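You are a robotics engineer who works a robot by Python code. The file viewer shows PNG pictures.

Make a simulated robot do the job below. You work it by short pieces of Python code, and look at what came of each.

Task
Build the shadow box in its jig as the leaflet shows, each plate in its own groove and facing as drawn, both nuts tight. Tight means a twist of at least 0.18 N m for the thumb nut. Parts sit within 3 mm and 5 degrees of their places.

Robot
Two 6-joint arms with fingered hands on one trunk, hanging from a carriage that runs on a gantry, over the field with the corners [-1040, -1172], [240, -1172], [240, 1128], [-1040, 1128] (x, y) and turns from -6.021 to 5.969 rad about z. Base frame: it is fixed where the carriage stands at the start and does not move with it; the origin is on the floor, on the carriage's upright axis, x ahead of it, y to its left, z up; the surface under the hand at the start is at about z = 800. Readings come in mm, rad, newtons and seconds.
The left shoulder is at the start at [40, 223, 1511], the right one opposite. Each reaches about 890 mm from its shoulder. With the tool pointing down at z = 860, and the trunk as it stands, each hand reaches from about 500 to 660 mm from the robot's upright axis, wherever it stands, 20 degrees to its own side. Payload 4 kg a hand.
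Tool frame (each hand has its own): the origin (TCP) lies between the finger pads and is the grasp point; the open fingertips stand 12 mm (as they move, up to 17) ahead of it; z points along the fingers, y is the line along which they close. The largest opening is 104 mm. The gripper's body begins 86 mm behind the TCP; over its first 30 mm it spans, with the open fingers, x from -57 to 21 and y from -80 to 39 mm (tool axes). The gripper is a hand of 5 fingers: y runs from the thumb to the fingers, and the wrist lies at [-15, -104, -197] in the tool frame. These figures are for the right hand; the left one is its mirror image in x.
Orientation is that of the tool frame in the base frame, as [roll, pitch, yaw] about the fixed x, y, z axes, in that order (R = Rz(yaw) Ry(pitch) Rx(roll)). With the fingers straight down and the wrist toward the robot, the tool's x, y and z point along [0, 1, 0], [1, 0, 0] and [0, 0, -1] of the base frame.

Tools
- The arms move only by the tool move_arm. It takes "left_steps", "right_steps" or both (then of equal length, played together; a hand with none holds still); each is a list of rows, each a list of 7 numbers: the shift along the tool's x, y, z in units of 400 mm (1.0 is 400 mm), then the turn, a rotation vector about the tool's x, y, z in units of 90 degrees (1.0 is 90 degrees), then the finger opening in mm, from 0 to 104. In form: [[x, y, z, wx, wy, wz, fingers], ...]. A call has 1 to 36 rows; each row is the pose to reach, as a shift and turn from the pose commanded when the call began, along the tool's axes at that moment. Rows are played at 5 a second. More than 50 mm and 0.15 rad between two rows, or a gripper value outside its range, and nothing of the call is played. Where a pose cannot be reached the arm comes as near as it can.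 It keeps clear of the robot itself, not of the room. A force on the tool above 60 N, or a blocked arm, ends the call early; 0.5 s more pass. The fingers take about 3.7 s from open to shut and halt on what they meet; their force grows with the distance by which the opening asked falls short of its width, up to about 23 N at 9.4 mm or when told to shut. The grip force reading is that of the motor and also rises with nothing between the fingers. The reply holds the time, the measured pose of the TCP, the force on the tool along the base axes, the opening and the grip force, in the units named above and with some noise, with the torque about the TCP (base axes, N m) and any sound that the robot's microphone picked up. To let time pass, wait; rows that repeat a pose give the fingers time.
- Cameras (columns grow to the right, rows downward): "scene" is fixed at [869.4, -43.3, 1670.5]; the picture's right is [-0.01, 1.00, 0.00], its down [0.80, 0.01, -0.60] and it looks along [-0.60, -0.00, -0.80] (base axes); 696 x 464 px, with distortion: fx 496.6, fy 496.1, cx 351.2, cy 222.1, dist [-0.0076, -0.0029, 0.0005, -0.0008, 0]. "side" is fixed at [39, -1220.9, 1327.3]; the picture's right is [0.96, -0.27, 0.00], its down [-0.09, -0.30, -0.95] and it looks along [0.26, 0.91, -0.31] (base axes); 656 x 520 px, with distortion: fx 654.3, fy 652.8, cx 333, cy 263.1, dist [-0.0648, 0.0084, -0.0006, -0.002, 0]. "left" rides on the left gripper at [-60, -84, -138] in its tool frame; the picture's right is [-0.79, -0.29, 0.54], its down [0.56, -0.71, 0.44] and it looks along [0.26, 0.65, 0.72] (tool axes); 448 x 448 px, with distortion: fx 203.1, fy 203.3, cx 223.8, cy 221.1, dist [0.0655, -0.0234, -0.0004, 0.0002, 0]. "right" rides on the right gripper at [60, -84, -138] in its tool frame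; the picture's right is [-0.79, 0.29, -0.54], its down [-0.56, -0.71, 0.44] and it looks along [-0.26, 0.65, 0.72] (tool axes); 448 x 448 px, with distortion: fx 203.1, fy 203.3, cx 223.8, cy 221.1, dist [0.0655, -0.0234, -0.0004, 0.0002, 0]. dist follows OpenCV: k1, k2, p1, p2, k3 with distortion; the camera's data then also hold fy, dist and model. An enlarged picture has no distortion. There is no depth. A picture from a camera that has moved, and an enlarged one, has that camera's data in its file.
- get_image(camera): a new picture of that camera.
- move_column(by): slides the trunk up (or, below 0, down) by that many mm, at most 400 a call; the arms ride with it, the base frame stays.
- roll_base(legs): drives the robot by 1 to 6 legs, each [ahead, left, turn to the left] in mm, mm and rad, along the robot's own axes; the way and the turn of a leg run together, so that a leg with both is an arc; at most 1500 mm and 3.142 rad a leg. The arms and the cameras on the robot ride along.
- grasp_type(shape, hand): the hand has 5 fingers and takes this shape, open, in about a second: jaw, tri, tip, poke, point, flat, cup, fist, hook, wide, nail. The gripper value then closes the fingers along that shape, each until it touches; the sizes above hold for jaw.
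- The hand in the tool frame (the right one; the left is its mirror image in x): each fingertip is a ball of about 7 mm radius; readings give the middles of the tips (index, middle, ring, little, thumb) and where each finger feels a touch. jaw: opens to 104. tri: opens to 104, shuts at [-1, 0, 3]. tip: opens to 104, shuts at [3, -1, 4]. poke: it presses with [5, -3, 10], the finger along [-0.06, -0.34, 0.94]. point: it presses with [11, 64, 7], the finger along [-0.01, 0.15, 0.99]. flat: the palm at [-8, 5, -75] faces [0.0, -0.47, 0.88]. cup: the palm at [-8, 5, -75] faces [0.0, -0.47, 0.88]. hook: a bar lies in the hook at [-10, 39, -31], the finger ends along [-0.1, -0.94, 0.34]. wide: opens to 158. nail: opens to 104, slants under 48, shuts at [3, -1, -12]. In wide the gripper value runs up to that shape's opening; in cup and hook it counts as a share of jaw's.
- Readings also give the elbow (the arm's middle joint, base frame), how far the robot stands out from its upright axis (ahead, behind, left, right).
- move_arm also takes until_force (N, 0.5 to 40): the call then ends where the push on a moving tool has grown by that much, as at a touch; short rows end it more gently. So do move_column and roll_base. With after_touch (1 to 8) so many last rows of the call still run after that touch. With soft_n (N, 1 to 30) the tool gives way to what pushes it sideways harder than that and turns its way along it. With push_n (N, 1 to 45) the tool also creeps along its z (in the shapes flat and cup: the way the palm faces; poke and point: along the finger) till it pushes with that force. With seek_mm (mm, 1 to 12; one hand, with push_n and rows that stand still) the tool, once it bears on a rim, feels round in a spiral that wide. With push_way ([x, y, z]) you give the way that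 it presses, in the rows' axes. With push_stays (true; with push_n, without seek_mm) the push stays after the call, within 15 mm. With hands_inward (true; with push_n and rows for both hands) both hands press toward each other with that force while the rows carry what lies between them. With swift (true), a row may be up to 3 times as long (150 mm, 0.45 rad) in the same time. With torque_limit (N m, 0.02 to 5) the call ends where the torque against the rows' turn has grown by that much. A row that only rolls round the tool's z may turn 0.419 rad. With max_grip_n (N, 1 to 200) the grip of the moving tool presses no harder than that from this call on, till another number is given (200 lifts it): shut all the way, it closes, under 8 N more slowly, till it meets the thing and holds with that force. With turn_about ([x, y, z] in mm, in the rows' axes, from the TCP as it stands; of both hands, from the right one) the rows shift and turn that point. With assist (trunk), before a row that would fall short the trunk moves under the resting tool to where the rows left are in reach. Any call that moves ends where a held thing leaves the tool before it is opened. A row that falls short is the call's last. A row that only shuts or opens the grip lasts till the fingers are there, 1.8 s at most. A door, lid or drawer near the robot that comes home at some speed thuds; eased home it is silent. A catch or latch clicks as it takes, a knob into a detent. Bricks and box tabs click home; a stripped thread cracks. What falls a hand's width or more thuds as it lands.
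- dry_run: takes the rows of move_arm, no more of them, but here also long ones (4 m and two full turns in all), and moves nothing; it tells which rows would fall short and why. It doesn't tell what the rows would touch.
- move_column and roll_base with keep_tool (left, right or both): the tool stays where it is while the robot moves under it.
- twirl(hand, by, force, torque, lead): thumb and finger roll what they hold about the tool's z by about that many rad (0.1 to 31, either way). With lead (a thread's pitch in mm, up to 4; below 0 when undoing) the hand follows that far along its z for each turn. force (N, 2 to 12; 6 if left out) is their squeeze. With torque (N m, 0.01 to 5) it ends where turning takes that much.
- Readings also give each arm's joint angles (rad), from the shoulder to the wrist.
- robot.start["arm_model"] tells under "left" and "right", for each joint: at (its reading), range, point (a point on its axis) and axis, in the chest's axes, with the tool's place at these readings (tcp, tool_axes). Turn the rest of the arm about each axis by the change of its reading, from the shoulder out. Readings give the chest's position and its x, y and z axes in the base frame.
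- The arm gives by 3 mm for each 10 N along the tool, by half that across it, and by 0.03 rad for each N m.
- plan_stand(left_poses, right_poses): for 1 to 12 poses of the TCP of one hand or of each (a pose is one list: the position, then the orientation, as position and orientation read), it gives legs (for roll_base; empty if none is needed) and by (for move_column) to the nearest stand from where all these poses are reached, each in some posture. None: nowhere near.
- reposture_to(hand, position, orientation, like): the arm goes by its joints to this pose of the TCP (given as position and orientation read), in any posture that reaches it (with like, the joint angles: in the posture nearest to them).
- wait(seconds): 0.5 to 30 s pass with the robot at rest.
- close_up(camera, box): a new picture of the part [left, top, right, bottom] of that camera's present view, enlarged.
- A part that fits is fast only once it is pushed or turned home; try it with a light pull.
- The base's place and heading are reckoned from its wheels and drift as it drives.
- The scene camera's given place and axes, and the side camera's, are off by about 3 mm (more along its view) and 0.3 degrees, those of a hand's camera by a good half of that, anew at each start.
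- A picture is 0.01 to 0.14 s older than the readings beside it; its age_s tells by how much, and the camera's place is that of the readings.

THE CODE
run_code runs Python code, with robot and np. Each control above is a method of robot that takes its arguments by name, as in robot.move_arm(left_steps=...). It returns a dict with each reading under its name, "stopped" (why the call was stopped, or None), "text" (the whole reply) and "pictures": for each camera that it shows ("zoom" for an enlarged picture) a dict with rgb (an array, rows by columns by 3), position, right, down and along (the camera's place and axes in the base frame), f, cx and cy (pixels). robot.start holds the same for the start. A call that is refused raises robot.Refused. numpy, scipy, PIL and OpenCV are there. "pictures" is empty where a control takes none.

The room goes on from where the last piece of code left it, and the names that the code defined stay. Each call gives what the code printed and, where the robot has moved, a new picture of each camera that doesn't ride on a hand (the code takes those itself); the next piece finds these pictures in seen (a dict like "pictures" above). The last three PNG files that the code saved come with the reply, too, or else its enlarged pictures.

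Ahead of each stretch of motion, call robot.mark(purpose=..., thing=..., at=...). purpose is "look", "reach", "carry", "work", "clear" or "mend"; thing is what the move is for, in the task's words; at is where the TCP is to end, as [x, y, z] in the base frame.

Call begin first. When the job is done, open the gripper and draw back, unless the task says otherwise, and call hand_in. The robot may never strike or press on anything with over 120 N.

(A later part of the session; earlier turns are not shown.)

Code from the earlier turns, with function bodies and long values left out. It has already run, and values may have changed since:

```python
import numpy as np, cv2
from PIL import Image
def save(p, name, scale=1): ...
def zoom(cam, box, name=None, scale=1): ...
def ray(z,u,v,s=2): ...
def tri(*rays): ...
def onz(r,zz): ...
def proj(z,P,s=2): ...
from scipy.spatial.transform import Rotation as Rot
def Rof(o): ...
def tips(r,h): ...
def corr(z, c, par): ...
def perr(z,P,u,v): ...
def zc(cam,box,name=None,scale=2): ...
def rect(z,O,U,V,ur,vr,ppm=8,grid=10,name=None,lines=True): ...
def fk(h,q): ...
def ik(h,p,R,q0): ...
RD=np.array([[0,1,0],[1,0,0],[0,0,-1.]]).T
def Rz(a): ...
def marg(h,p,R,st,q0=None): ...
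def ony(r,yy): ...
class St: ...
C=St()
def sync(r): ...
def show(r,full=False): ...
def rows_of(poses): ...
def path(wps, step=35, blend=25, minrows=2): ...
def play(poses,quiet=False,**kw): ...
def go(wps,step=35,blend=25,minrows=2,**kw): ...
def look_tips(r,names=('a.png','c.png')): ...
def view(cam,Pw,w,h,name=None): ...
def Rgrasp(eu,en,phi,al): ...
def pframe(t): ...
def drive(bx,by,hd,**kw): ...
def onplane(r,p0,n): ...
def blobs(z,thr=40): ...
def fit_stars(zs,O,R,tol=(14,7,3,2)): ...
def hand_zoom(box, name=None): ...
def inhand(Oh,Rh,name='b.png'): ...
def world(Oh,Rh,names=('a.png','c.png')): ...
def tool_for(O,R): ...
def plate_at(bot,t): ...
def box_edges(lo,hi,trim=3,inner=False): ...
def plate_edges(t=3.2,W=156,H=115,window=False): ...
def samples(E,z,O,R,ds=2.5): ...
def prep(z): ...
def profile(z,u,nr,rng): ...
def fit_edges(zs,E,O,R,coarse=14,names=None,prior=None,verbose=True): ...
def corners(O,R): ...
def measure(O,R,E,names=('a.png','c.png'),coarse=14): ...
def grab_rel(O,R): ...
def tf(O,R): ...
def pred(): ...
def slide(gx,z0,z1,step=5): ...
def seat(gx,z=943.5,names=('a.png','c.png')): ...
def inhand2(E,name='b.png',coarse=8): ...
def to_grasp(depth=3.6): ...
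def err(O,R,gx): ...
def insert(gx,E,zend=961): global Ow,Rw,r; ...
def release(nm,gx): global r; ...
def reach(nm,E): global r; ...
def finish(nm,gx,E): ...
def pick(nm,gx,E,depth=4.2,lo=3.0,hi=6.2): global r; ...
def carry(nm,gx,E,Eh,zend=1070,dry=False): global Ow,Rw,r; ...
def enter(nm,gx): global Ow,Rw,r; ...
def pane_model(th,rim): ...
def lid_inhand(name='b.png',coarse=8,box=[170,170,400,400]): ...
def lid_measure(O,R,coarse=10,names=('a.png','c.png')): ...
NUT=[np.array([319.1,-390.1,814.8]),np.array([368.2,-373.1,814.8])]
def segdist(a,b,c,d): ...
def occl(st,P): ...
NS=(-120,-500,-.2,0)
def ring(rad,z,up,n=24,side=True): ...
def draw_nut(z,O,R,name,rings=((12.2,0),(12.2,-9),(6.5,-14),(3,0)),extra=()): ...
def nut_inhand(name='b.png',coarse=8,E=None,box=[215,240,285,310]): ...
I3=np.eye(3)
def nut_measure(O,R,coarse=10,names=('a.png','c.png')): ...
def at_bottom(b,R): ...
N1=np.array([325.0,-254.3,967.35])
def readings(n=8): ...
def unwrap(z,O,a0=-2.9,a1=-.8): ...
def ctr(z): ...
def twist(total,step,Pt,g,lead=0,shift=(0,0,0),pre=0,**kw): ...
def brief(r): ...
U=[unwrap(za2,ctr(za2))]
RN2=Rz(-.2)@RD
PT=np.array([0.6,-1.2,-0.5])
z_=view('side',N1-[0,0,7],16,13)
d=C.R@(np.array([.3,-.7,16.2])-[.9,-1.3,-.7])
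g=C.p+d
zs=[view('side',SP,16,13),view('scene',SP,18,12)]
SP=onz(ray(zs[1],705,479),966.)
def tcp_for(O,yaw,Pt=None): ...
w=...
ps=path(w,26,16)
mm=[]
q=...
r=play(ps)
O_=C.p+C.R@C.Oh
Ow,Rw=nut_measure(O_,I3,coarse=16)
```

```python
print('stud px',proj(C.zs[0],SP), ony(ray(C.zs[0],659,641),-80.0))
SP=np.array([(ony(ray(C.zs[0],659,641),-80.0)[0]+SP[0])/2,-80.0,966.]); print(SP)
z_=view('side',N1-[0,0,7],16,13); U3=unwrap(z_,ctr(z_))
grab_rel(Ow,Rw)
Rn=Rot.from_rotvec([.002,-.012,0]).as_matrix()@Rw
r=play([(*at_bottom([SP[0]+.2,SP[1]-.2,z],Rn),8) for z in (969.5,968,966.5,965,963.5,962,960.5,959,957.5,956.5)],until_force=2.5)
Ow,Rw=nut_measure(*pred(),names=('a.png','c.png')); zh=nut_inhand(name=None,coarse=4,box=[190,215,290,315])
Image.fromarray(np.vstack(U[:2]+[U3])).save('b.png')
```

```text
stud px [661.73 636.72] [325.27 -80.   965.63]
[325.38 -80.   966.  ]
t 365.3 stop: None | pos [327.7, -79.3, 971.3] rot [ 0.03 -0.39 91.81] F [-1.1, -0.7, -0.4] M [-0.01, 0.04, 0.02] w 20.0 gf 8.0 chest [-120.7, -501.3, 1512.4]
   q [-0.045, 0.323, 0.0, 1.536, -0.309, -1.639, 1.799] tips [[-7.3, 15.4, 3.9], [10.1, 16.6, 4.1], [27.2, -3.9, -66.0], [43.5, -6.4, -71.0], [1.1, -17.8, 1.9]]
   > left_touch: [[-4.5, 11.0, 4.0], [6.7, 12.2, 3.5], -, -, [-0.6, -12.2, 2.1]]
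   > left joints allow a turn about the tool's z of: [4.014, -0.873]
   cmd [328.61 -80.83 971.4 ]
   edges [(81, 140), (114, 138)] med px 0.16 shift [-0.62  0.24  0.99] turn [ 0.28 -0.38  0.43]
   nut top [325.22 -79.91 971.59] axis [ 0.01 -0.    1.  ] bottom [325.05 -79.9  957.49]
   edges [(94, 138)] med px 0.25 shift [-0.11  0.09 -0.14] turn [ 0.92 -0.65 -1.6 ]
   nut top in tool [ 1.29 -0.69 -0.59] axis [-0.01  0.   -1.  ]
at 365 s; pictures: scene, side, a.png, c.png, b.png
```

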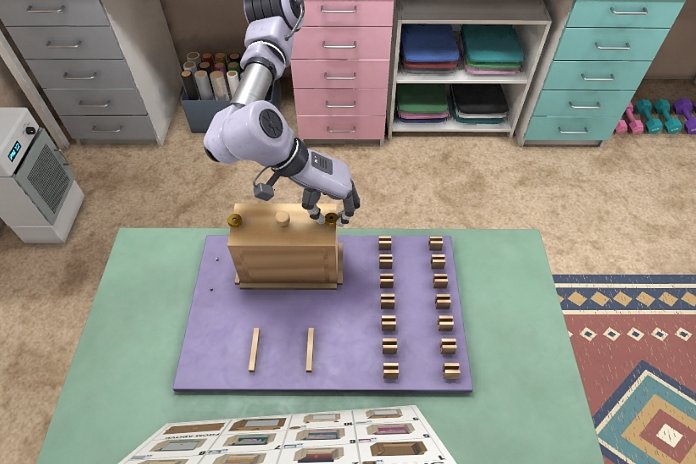

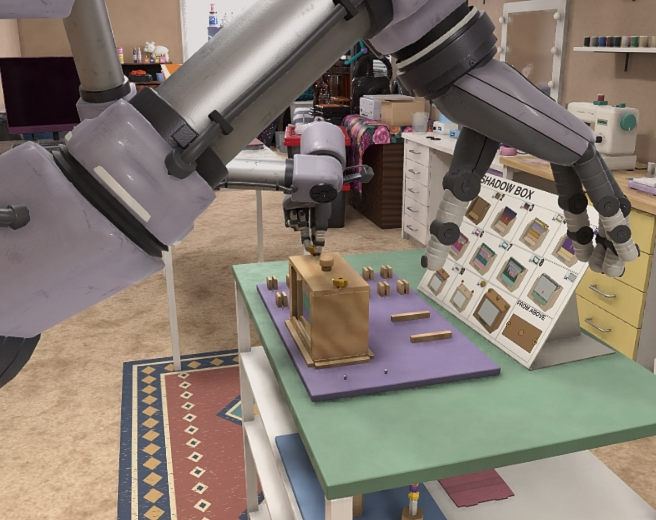

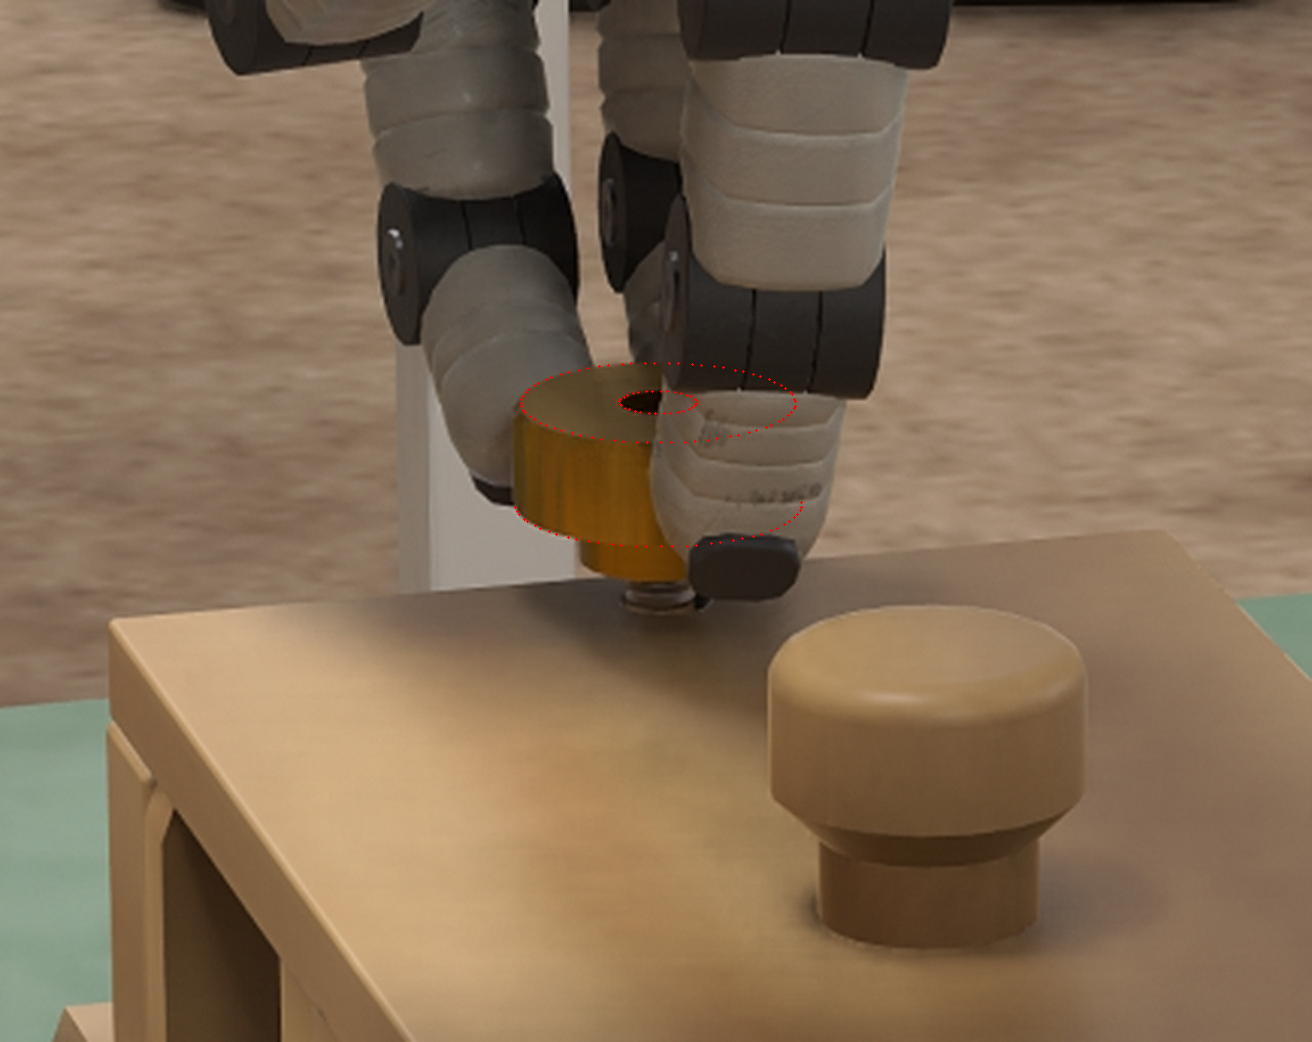

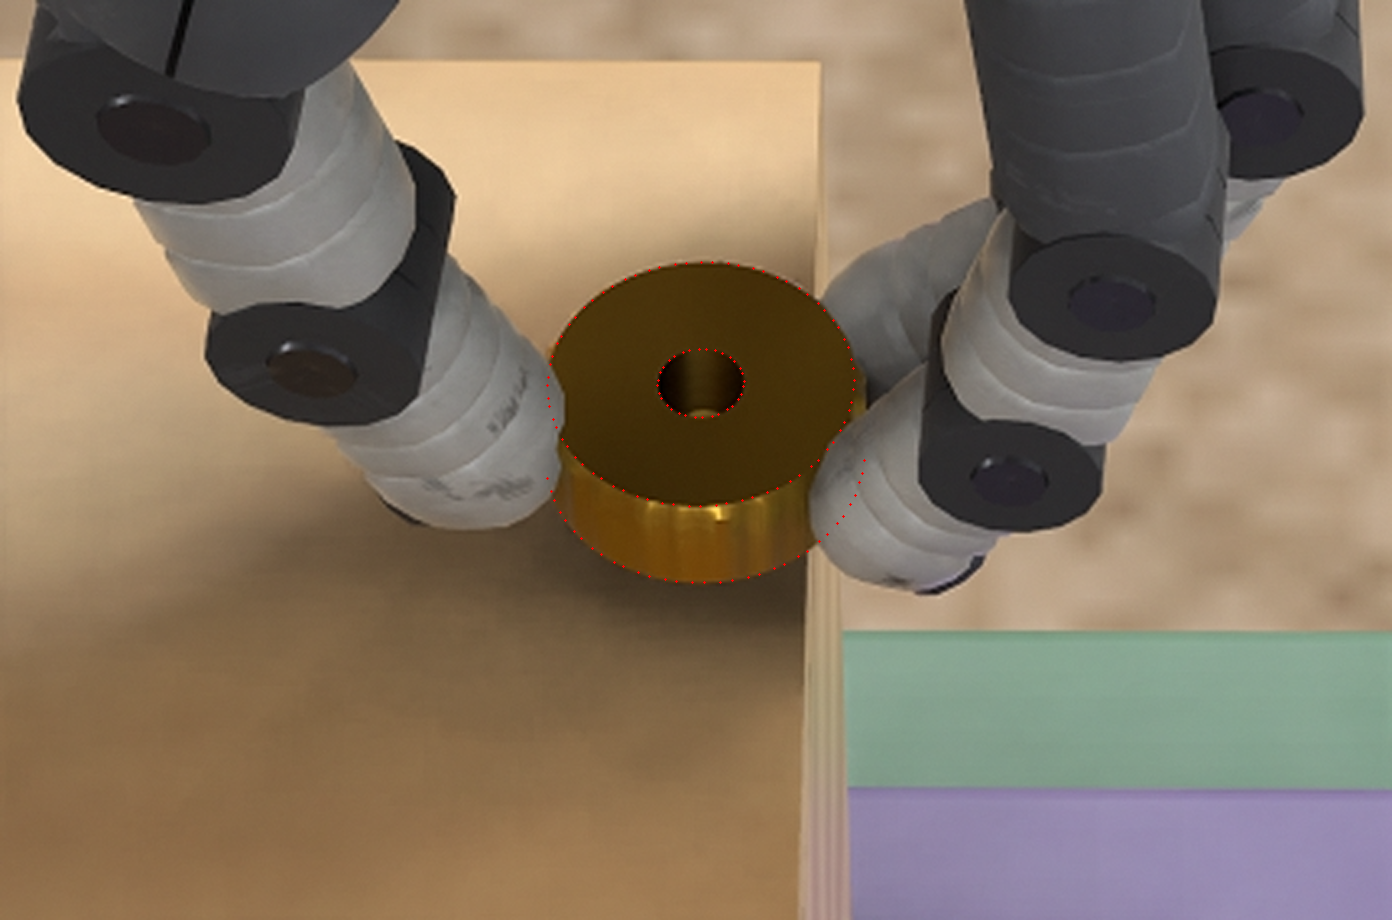

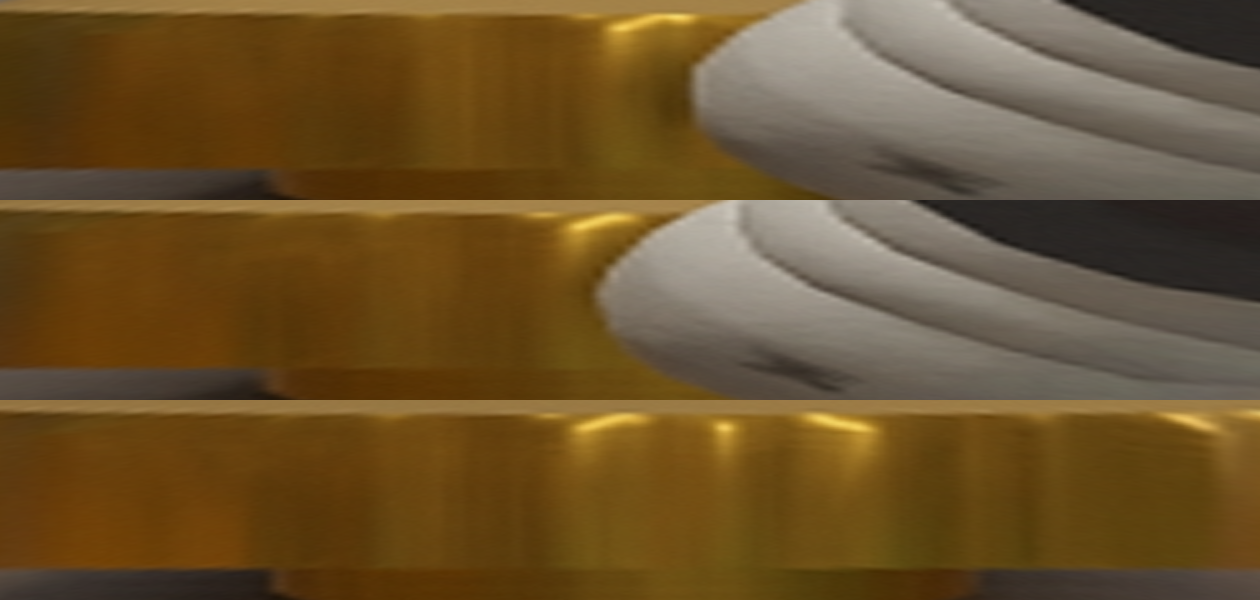

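```python
robot.mark(purpose='work',thing='thumb nut',at=[326.3,-80.5,967.0])
PT=np.array([1.0,-.8,-.6])
K=type('K',(),{})(); K.yaw=1.6; K.z=971.5; K.tot=0
AX=np.array([325.25,-79.95]); c=C.p+C.R@np.array([1.3,-.7,-.6]); K.off={1.6:np.r_[c[:2]-AX-[.3,0],c[2]-K.z],-1.4:np.r_[.8,-.3,c[2]-K.z-.3]}; print(K.off)
def pose_at(yaw,z,g):
    ys=sorted(K.off); o=np.array([np.interp(yaw,ys,[K.off[y][i] for y in ys]) for i in range(3)])
    return (*tcp_for(np.r_[AX,z]+o,yaw,PT),g)
def sweep(y0,y1,step):
    n=int(np.ceil(abs(y1-y0)/step+1.0)); w=np.ones(n); w[0]=w[-1]=.5
    return y0+(y1-y0)*np.cumsum(w)/w.sum()
def turn_to(y1,**kw):
    global r
    ps=[pose_at(y,K.z-(K.yaw-y)/2/np.pi,8) for y in sweep(K.yaw,y1,.145)]
    r=play(ps,quiet=True,**kw); brief(r)
    ye=y1 if r['stopped'] is None else Rot.from_matrix(C.R@RD.T).as_rotvec()[2]
    K.tot+=K.yaw-ye; K.z-=(K.yaw-ye)/2/np.pi; K.yaw=ye
    return r['stopped'] is None
ok=turn_to(-1.4,until_force=6)
print(r['left_position'],C.p)
zh=nut_inhand(name=None,coarse=6,box=[190,215,290,315])
if ok:
    r=play([(C.p,C.R,33)],quiet=True); brief(r)
Ow,Rw=nut_measure(np.r_[AX,K.z],I3,coarse=6); zh=nut_inhand(coarse=8,box=[190,215,290,315])
```

```text
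{1.6: array([ 1.77, -1.62,  0.48]), -1.4: array([ 0.8 , -0.3 ,  0.18])}
t 370.1 None F_tool [-2.9 -1.1 -2.4] M [0.01, -0.02, 0.04] w 18.8 gf 8.0 tips [[-6.8, 16.6, 3.6], [10.1, 16.6, 4.1], [-1.3, -17.1, 2.7]] []
[323.9, -80.1, 970.2] [325.2  -81.21 970.61]
   edges [(94, 138)] med px 0.23 shift [-1.   -0.4  -0.72] turn [ 0.05  0.18 -0.14]
   nut top in tool [ 0.28 -1.09 -1.31] axis [-0.02  0.   -1.  ]
t 371.6 None F_tool [0.6 0.  0.1] M [0.0, 0.0, 0.01] w 32.7 gf 0.1 tips [[-7.3, 24.6, 4.3], [10.7, 23.2, 3.6], [-0.1, -25.8, 2.3]] []
   edges [(54, 140), (22, 138)] med px 0.27 shift [0.24 0.54 0.25] turn [-0.28 -1.49 -0.59]
   nut top [325.49 -79.41 971.27] axis [-0.03  0.01  1.  ] bottom [325.86 -79.48 957.18]
   edges [(107, 138)] med px 0.29 shift [-0.31 -0.98 -0.42] turn [-0.85 -0.16  0.09]
   nut top in tool [-0.03 -2.07 -1.73] axis [-0.01 -0.01 -1.  ]
at 372 s; pictures: scene, side, a.png, c.png, b.png
```

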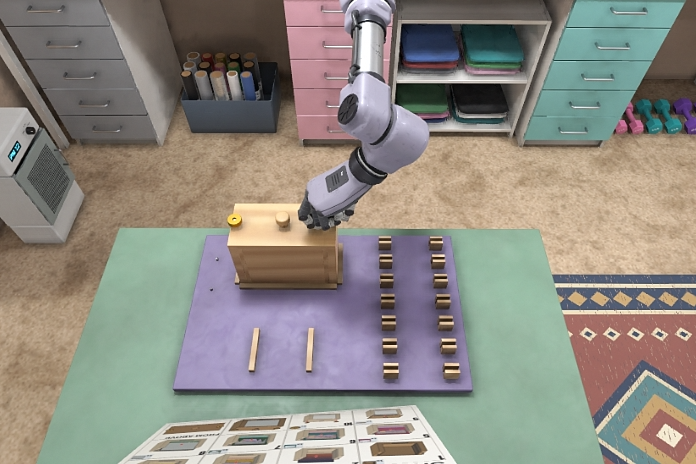

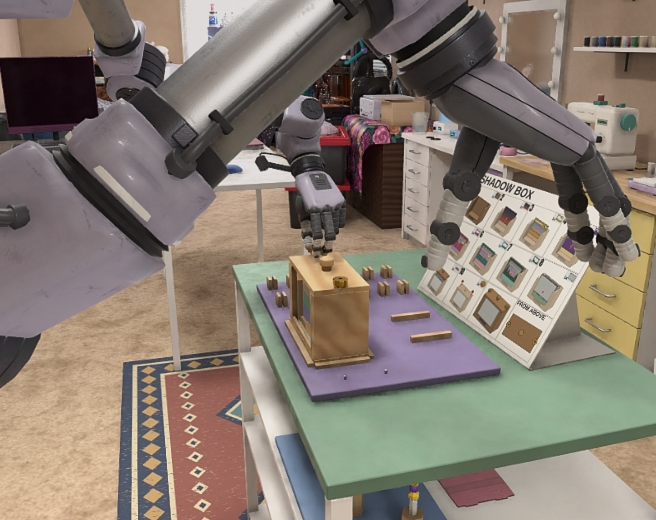

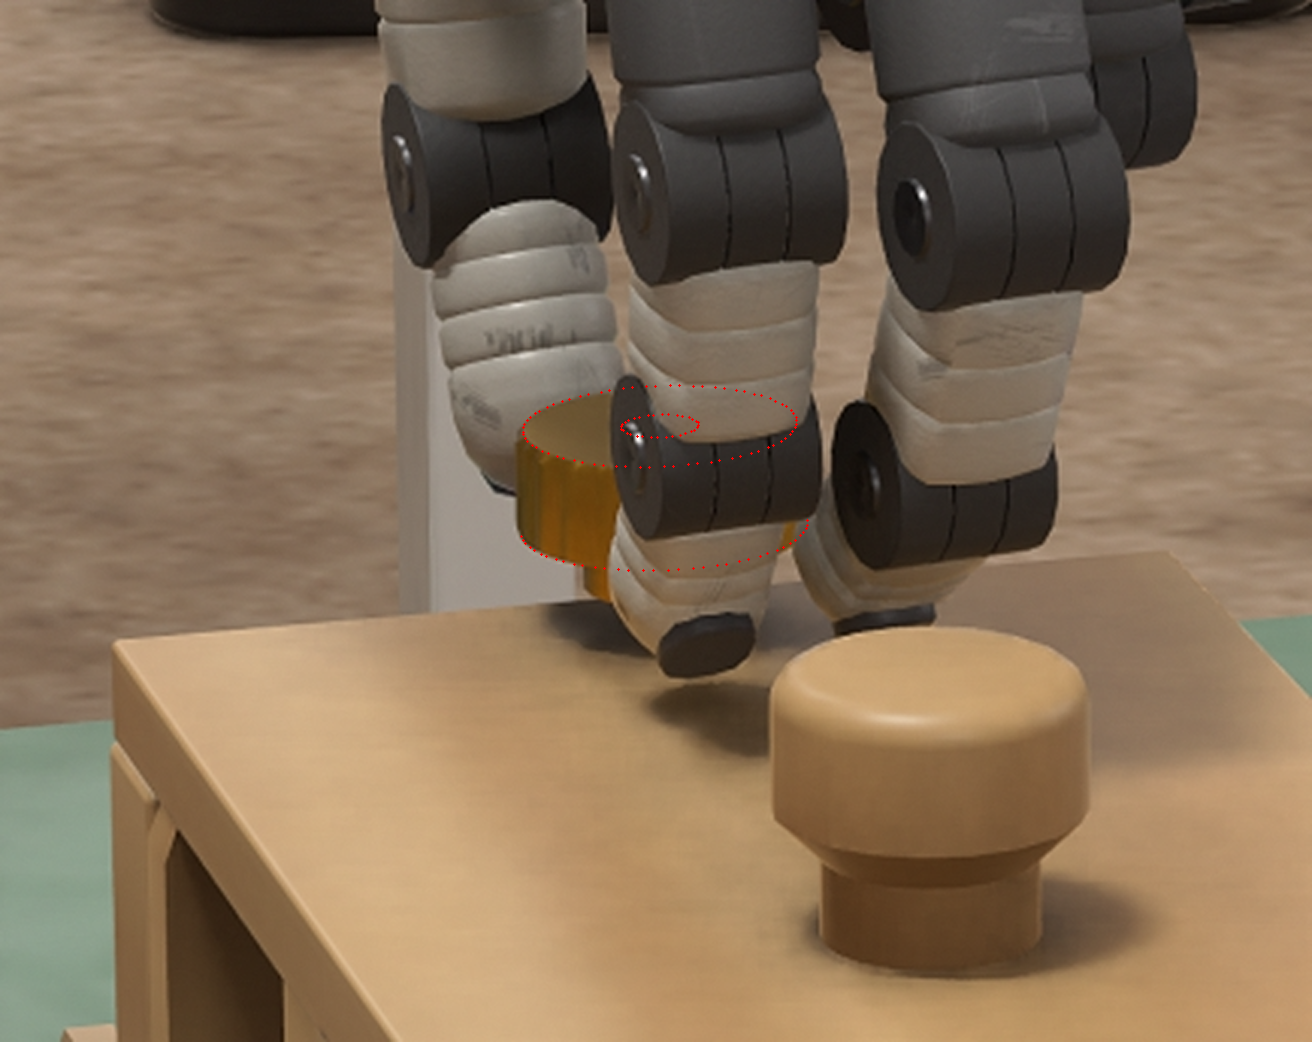

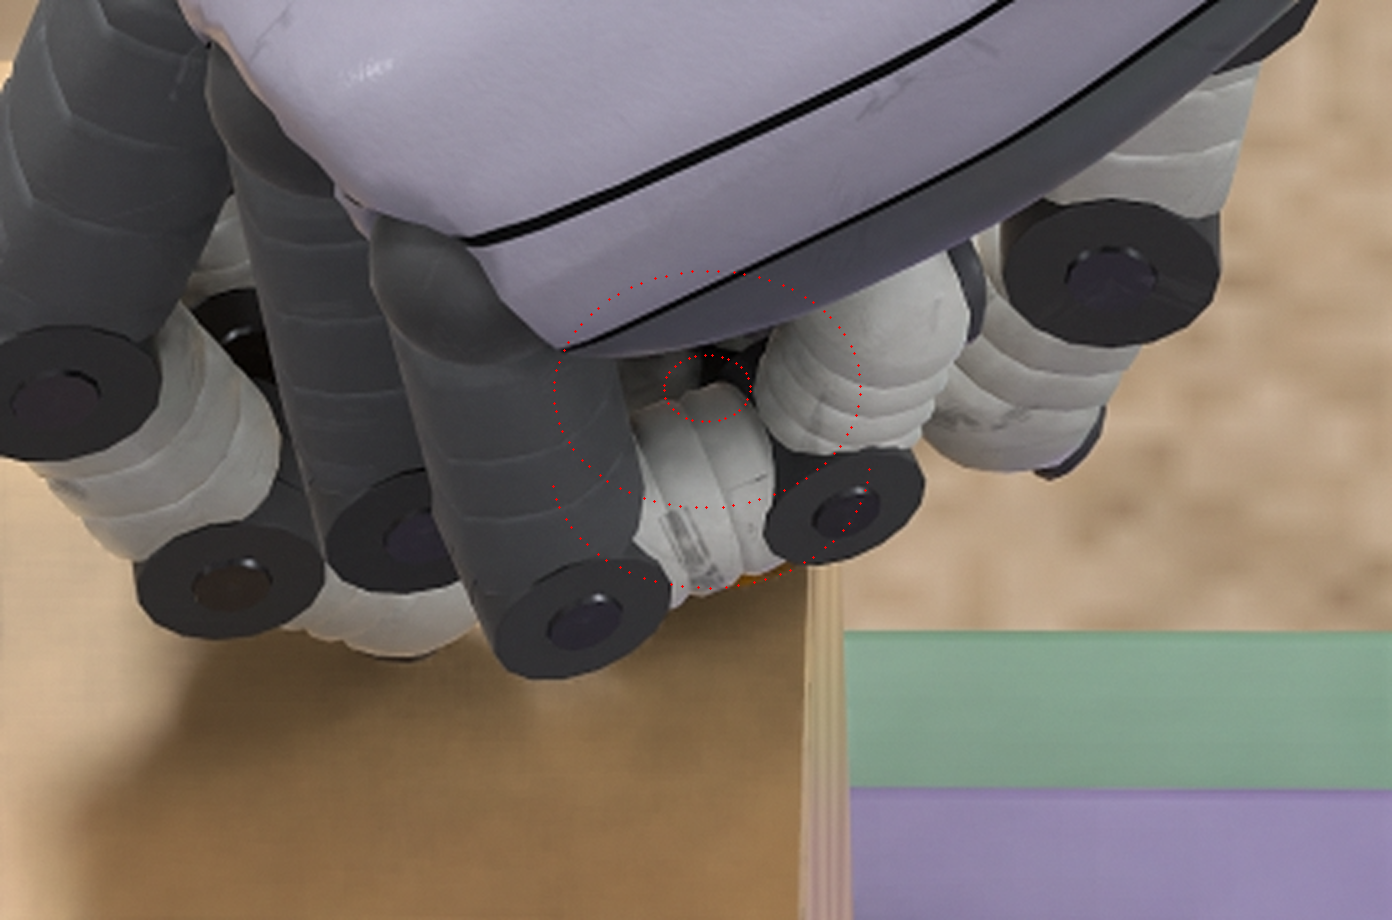

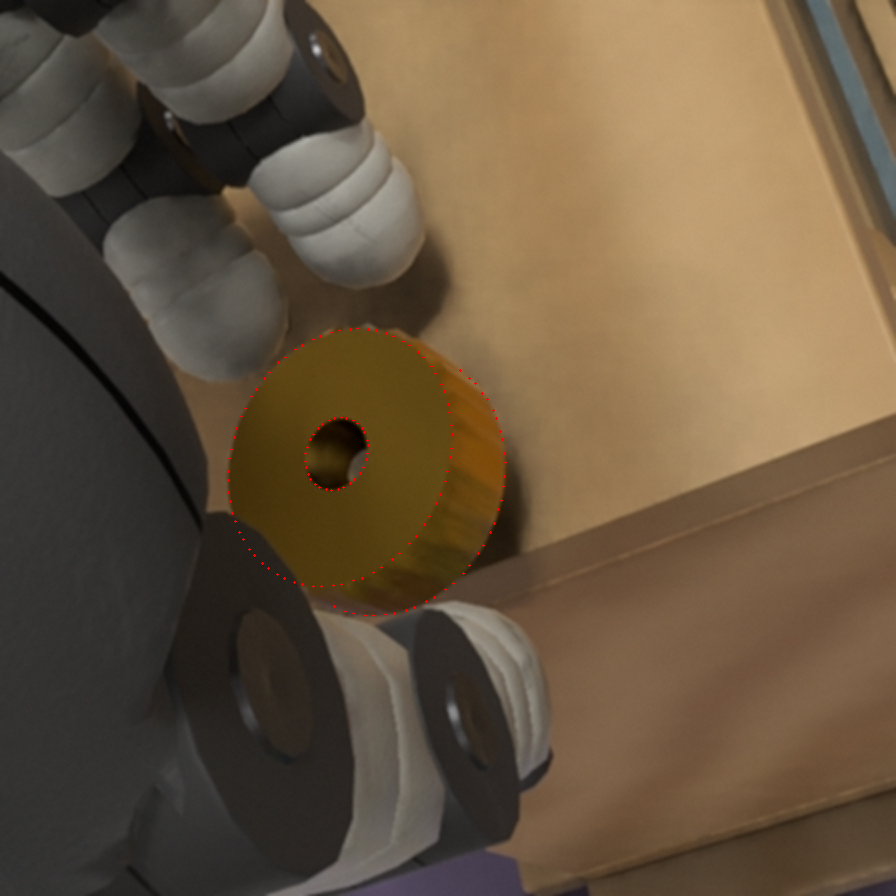

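```python
K.off[-1.4]=K.off[-1.4]+C.R@np.array([-.9,-.9,-.7]); print(K.off)
def back_to(y1,first_open=True,close=True,g=8,**kw):
    global r
    ys=sweep(K.yaw,y1,.29); pm=pose_at((K.yaw+y1)/2,K.z,35)[0]*.6+.2*(pose_at(K.yaw,K.z,35)[0]+pose_at(y1,K.z,35)[0])
    ps=([(C.p,C.R,35)] if first_open else [])+[(pm,Rz(y)@RD,35) for y in ys[:-1]]+[pose_at(y1,K.z,35)]+([pose_at(y1,K.z,g)] if close else [])
    r=play(ps,quiet=True,**kw); brief(r); K.yaw=y1
def check(names=('a.png','c.png')):
    global Ow,Rw,zh
    Ow,Rw=nut_measure(np.r_[AX,K.z],I3,coarse=5,names=names); C.Oc=PT.copy(); C.Rc=RD.T.copy(); zh=nut_inhand(coarse=8,box=[190,215,290,315]); print('   expected z',round(K.z,2),'total',round(K.tot,2))
back_to(1.6,first_open=False); check()
assert np.abs(C.Oc-PT).max()<2.5 and 17<r['left_width']<24
ok=turn_to(-1.4,until_force=6); assert ok
back_to(1.6); check()
```

```text
{1.6: array([ 1.77, -1.62,  0.48]), -1.4: array([-0.24,  0.43,  0.88])}
t 375.7 None F_tool [-1.7  0.6 -0.3] M [0.04, -0.04, 0.01] w 20.8 gf 8.0 tips [[-7.2, 16.1, 4.1], [9.6, 16.8, 3.0], [0.5, -16.6, 1.5]] []
   edges [(78, 140), (114, 138)] med px 0.2 shift [0.29 0.1  0.09] turn [ 0.12  0.81 -0.64]
   nut top [325.54 -79.85 971.11] axis [ 0.01 -0.    1.  ] bottom [325.35 -79.82 957.01]
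   edges [(96, 138)] med px 0.19 shift [ 0.06  0.5  -0.78] turn [-0.31 -0.1   1.07]
   nut top in tool [ 1.06 -0.3  -1.38] axis [ 0.   -0.01 -1.  ]
   expected z 971.02 total 3.0
t 380.5 None F_tool [-0.1 -0.4 -0.3] M [0.05, 0.0, 0.02] w 18.6 gf 6.8 tips [[-6.6, 15.4, 3.6], [9.9, 15.7, 4.4], [0.1, -17.8, 3.3]] []
t 385.8 None F_tool [-0.3 -0.5 -1. ] M [0.0, -0.02, -0.05] w 19.8 gf 7.5 tips [[-7.0, 17.0, 4.0], [9.5, 16.2, 2.9], [0.4, -16.4, 3.4]] []
   edges [(75, 140), (113, 138)] med px 0.21 shift [0.32 0.1  0.09] turn [ 0.01  0.66 -0.37]
   nut top [325.57 -79.85 970.63] axis [ 0.01 -0.    1.  ] bottom [325.41 -79.85 956.53]
   edges [(97, 138)] med px 0.17 shift [-0.78  0.89 -0.91] turn [-0.14 -0.05  1.67]
   nut top in tool [ 0.22  0.09 -1.51] axis [ 0. -0. -1.]
   expected z 970.55 total 6.0
at 386 s; pictures: scene, side, a.png, c.png, b.png
```

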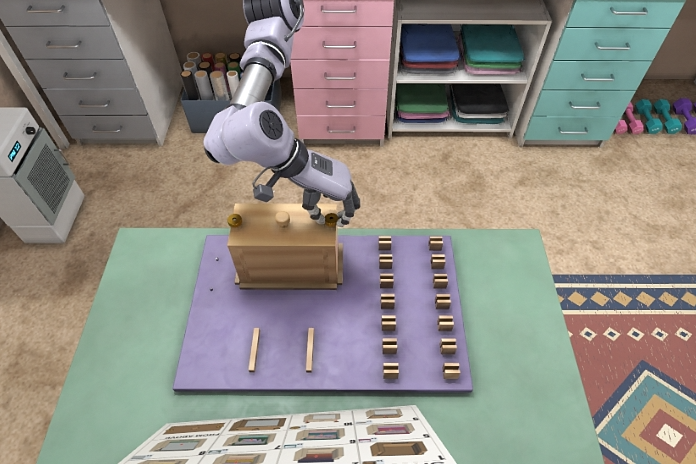

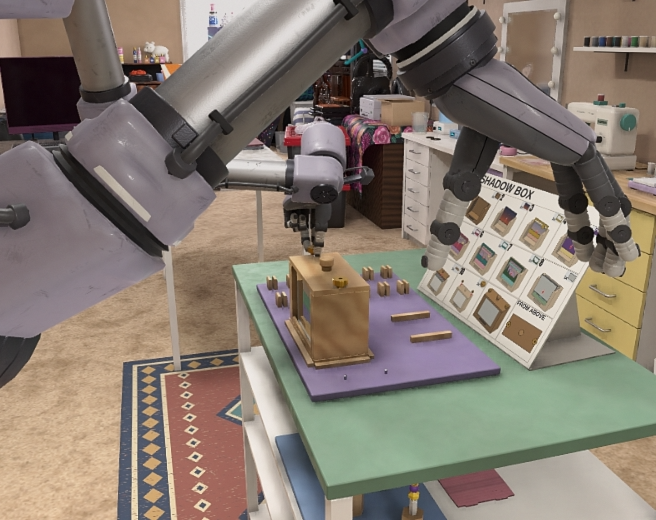

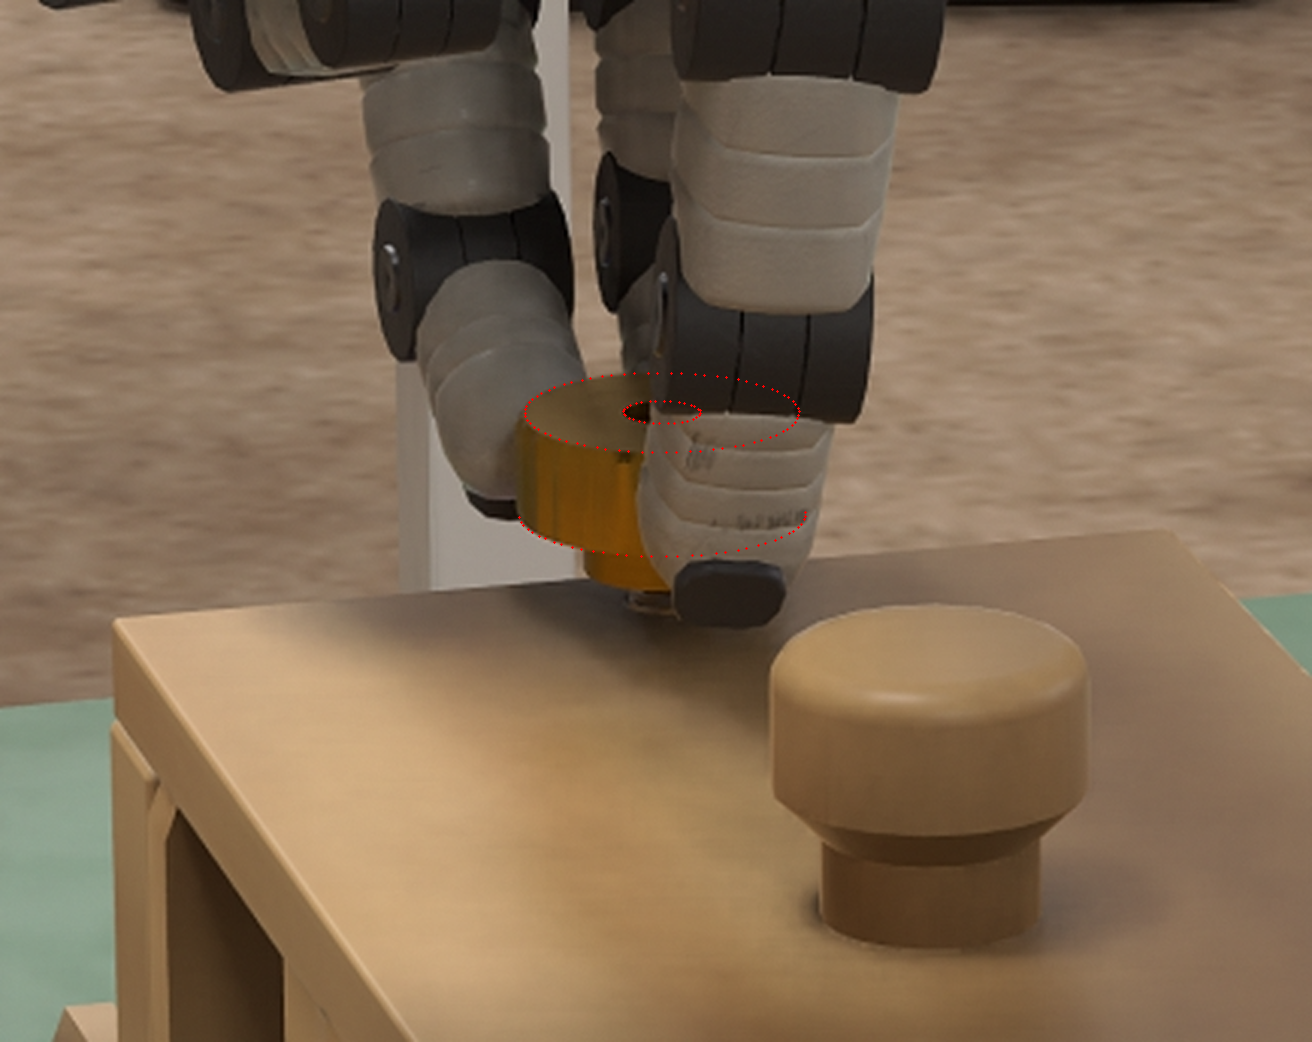

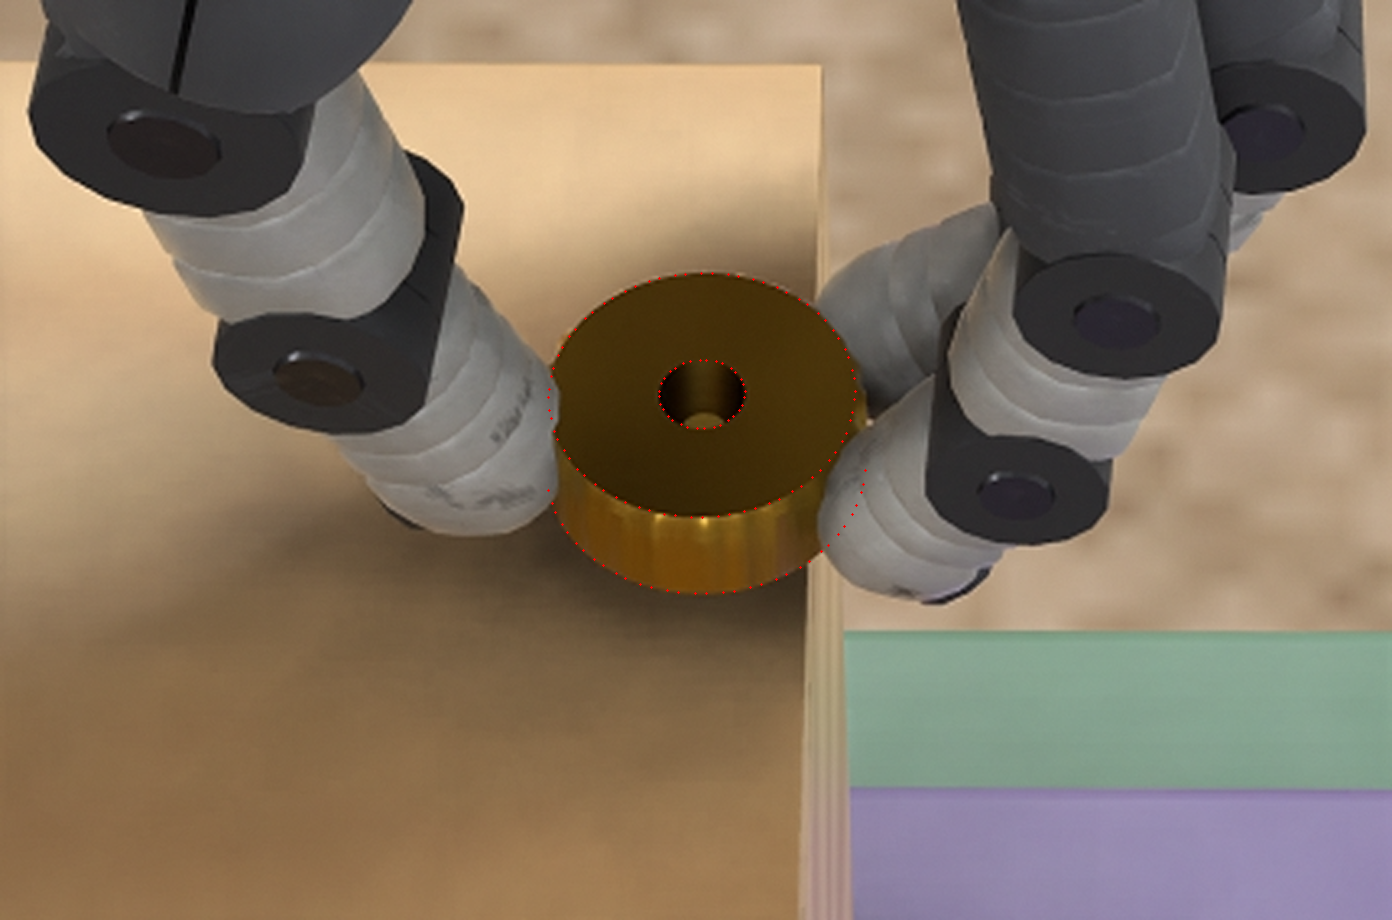

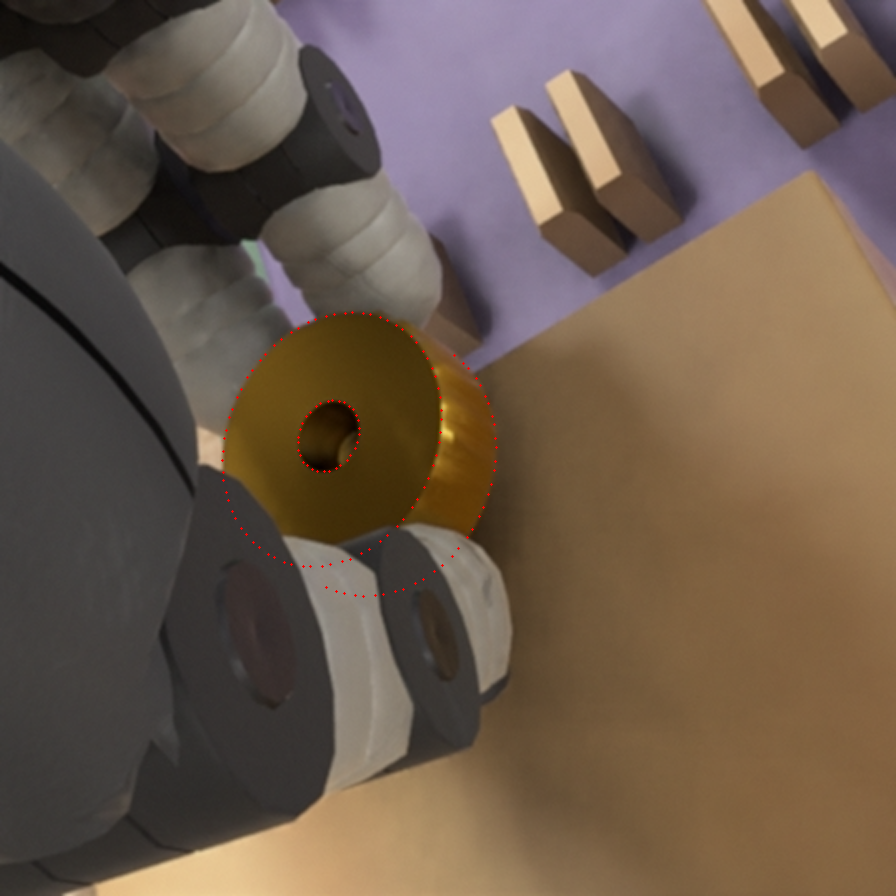

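```python
K.off[1.6]=K.off[1.6]+[0,.5,.7]
for i in range(5):
    ok=turn_to(-1.4,until_force=6); assert ok and r['left_moment'][2]<.1
    back_to(1.6); assert 17<r['left_width']<24 and np.linalg.norm(r['left_force'])<5
O1,R1=nut_measure(np.array([325.2,-254.1,967.55]),I3,coarse=5,names=(None,None))
check()
```

```text
t 390.7 None F_tool [ 1.1 -0.4  0.1] M [0.04, 0.02, -0.02] w 17.9 gf 8.6 tips [[-7.0, 15.7, 3.7], [10.6, 15.8, 3.6], [0.4, -16.4, 3.4]] []
t 396.7 None F_tool [-1.9 -3.1 -0.2] M [0.02, -0.03, 0.01] w 17.5 gf 8.2 tips [[-6.6, 15.4, 3.6], [10.6, 15.8, 3.6], [0.1, -18.2, 2.9]] []
t 401.5 None F_tool [0.5 0.7 0.3] M [0.01, 0.0, 0.01] w 18.4 gf 7.8 tips [[-6.7, 16.4, 4.0], [10.4, 16.6, 4.2], [0.1, -17.6, 2.6]] []
t 406.8 None F_tool [-0.5 -1.9 -0.5] M [0.04, 0.01, 0.01] w 19.9 gf 7.6 tips [[-6.7, 14.2, 3.8], [9.5, 14.6, 3.9], [0.0, -18.1, 2.6]] []
t 411.7 None F_tool [3.5 1.  0.3] M [0.0, 0.01, 0.04] w 17.3 gf 7.2 tips [[-7.6, 15.0, 3.7], [10.3, 16.2, 3.7], [1.0, -18.3, 2.7]] []
t 417.0 None F_tool [-0.1 -1.5 -0.1] M [0.0, 0.01, -0.04] w 16.5 gf 8.0 tips [[-7.6, 15.3, 3.5], [10.3, 15.4, 3.7], [-0.1, -18.1, 3.5]] []
Traceback (most recent call last):
  File "code105", line 4, in <module>
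    back_to(1.6); assert 17<r['left_width']<24 and np.linalg.norm(r['left_force'])<5
                         ^^^^^^^^^^^^^^^^^^^^^^^^^^^^^^^^^^^^^^^^^^^^^^^^^^^^^^^^^^^
AssertionError
at 417 s; pictures: scene, side
```

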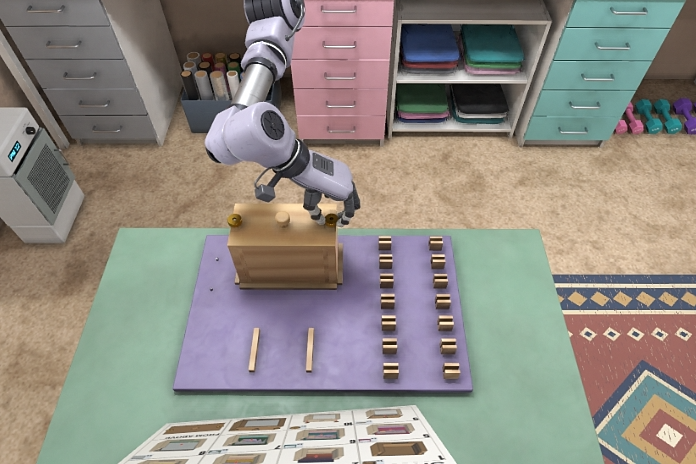

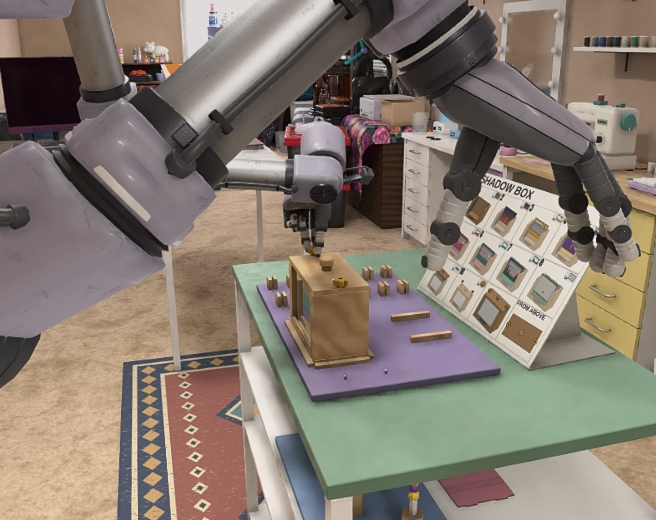

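```python
O1,R1=nut_measure(np.array([325.2,-254.1,967.55]),I3,coarse=5,names=(None,None))
check(); show(r); print(C.p)
```

```text
edges [(134, 140), (129, 140)] med px 0.3 shift [0.23 0.18 0.27] turn [0.04 0.37 0.13]
   nut top [ 325.43 -253.92  967.82] axis [ 0.01 -0.    1.  ] bottom [ 325.34 -253.91  953.72]
   edges [(69, 140), (118, 138)] med px 0.2 shift [0.19 0.12 0.11] turn [ 0.1   0.71 -0.56]
   nut top [325.44 -79.83 969.23] axis [ 0.01 -0.    1.  ] bottom [325.27 -79.81 955.13]
   edges [(95, 138)] med px 0.19 shift [-0.16 -0.78  0.3 ] turn [-0.53 -0.05 -0.88]
   nut top in tool [ 0.84 -1.58 -0.3 ] axis [ 0.   -0.01 -1.  ]
   expected z 969.11 total 15.0
t 417.0 stop: None | pos [327.3, -79.5, 968.8] rot [ 0.06  0.21 91.58] F [0.1, -1.5, 0.1] M [0.0, 0.01, -0.04] w 16.5 gf 8.0 chest [-120.6, -501.6, 1512.4]
   q [-0.044, 0.326, 0.0, 1.529, -0.3, -1.635, 1.792] tips [[-7.6, 15.3, 3.5], [10.3, 15.4, 3.7], [26.0, -6.9, -60.1], [41.9, -9.0, -64.9], [-0.1, -18.1, 3.5]]
   > left_touch: [[-4.0, 10.2, 4.3], [6.9, 9.5, 4.1], -, -, [0.8, -12.9, 3.1]]
   > left joints allow a turn about the tool's z of: [4.014, -0.873]
[328.   -80.24 969.7 ]
at 417 s; pictures: a.png, c.png, b.png
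```

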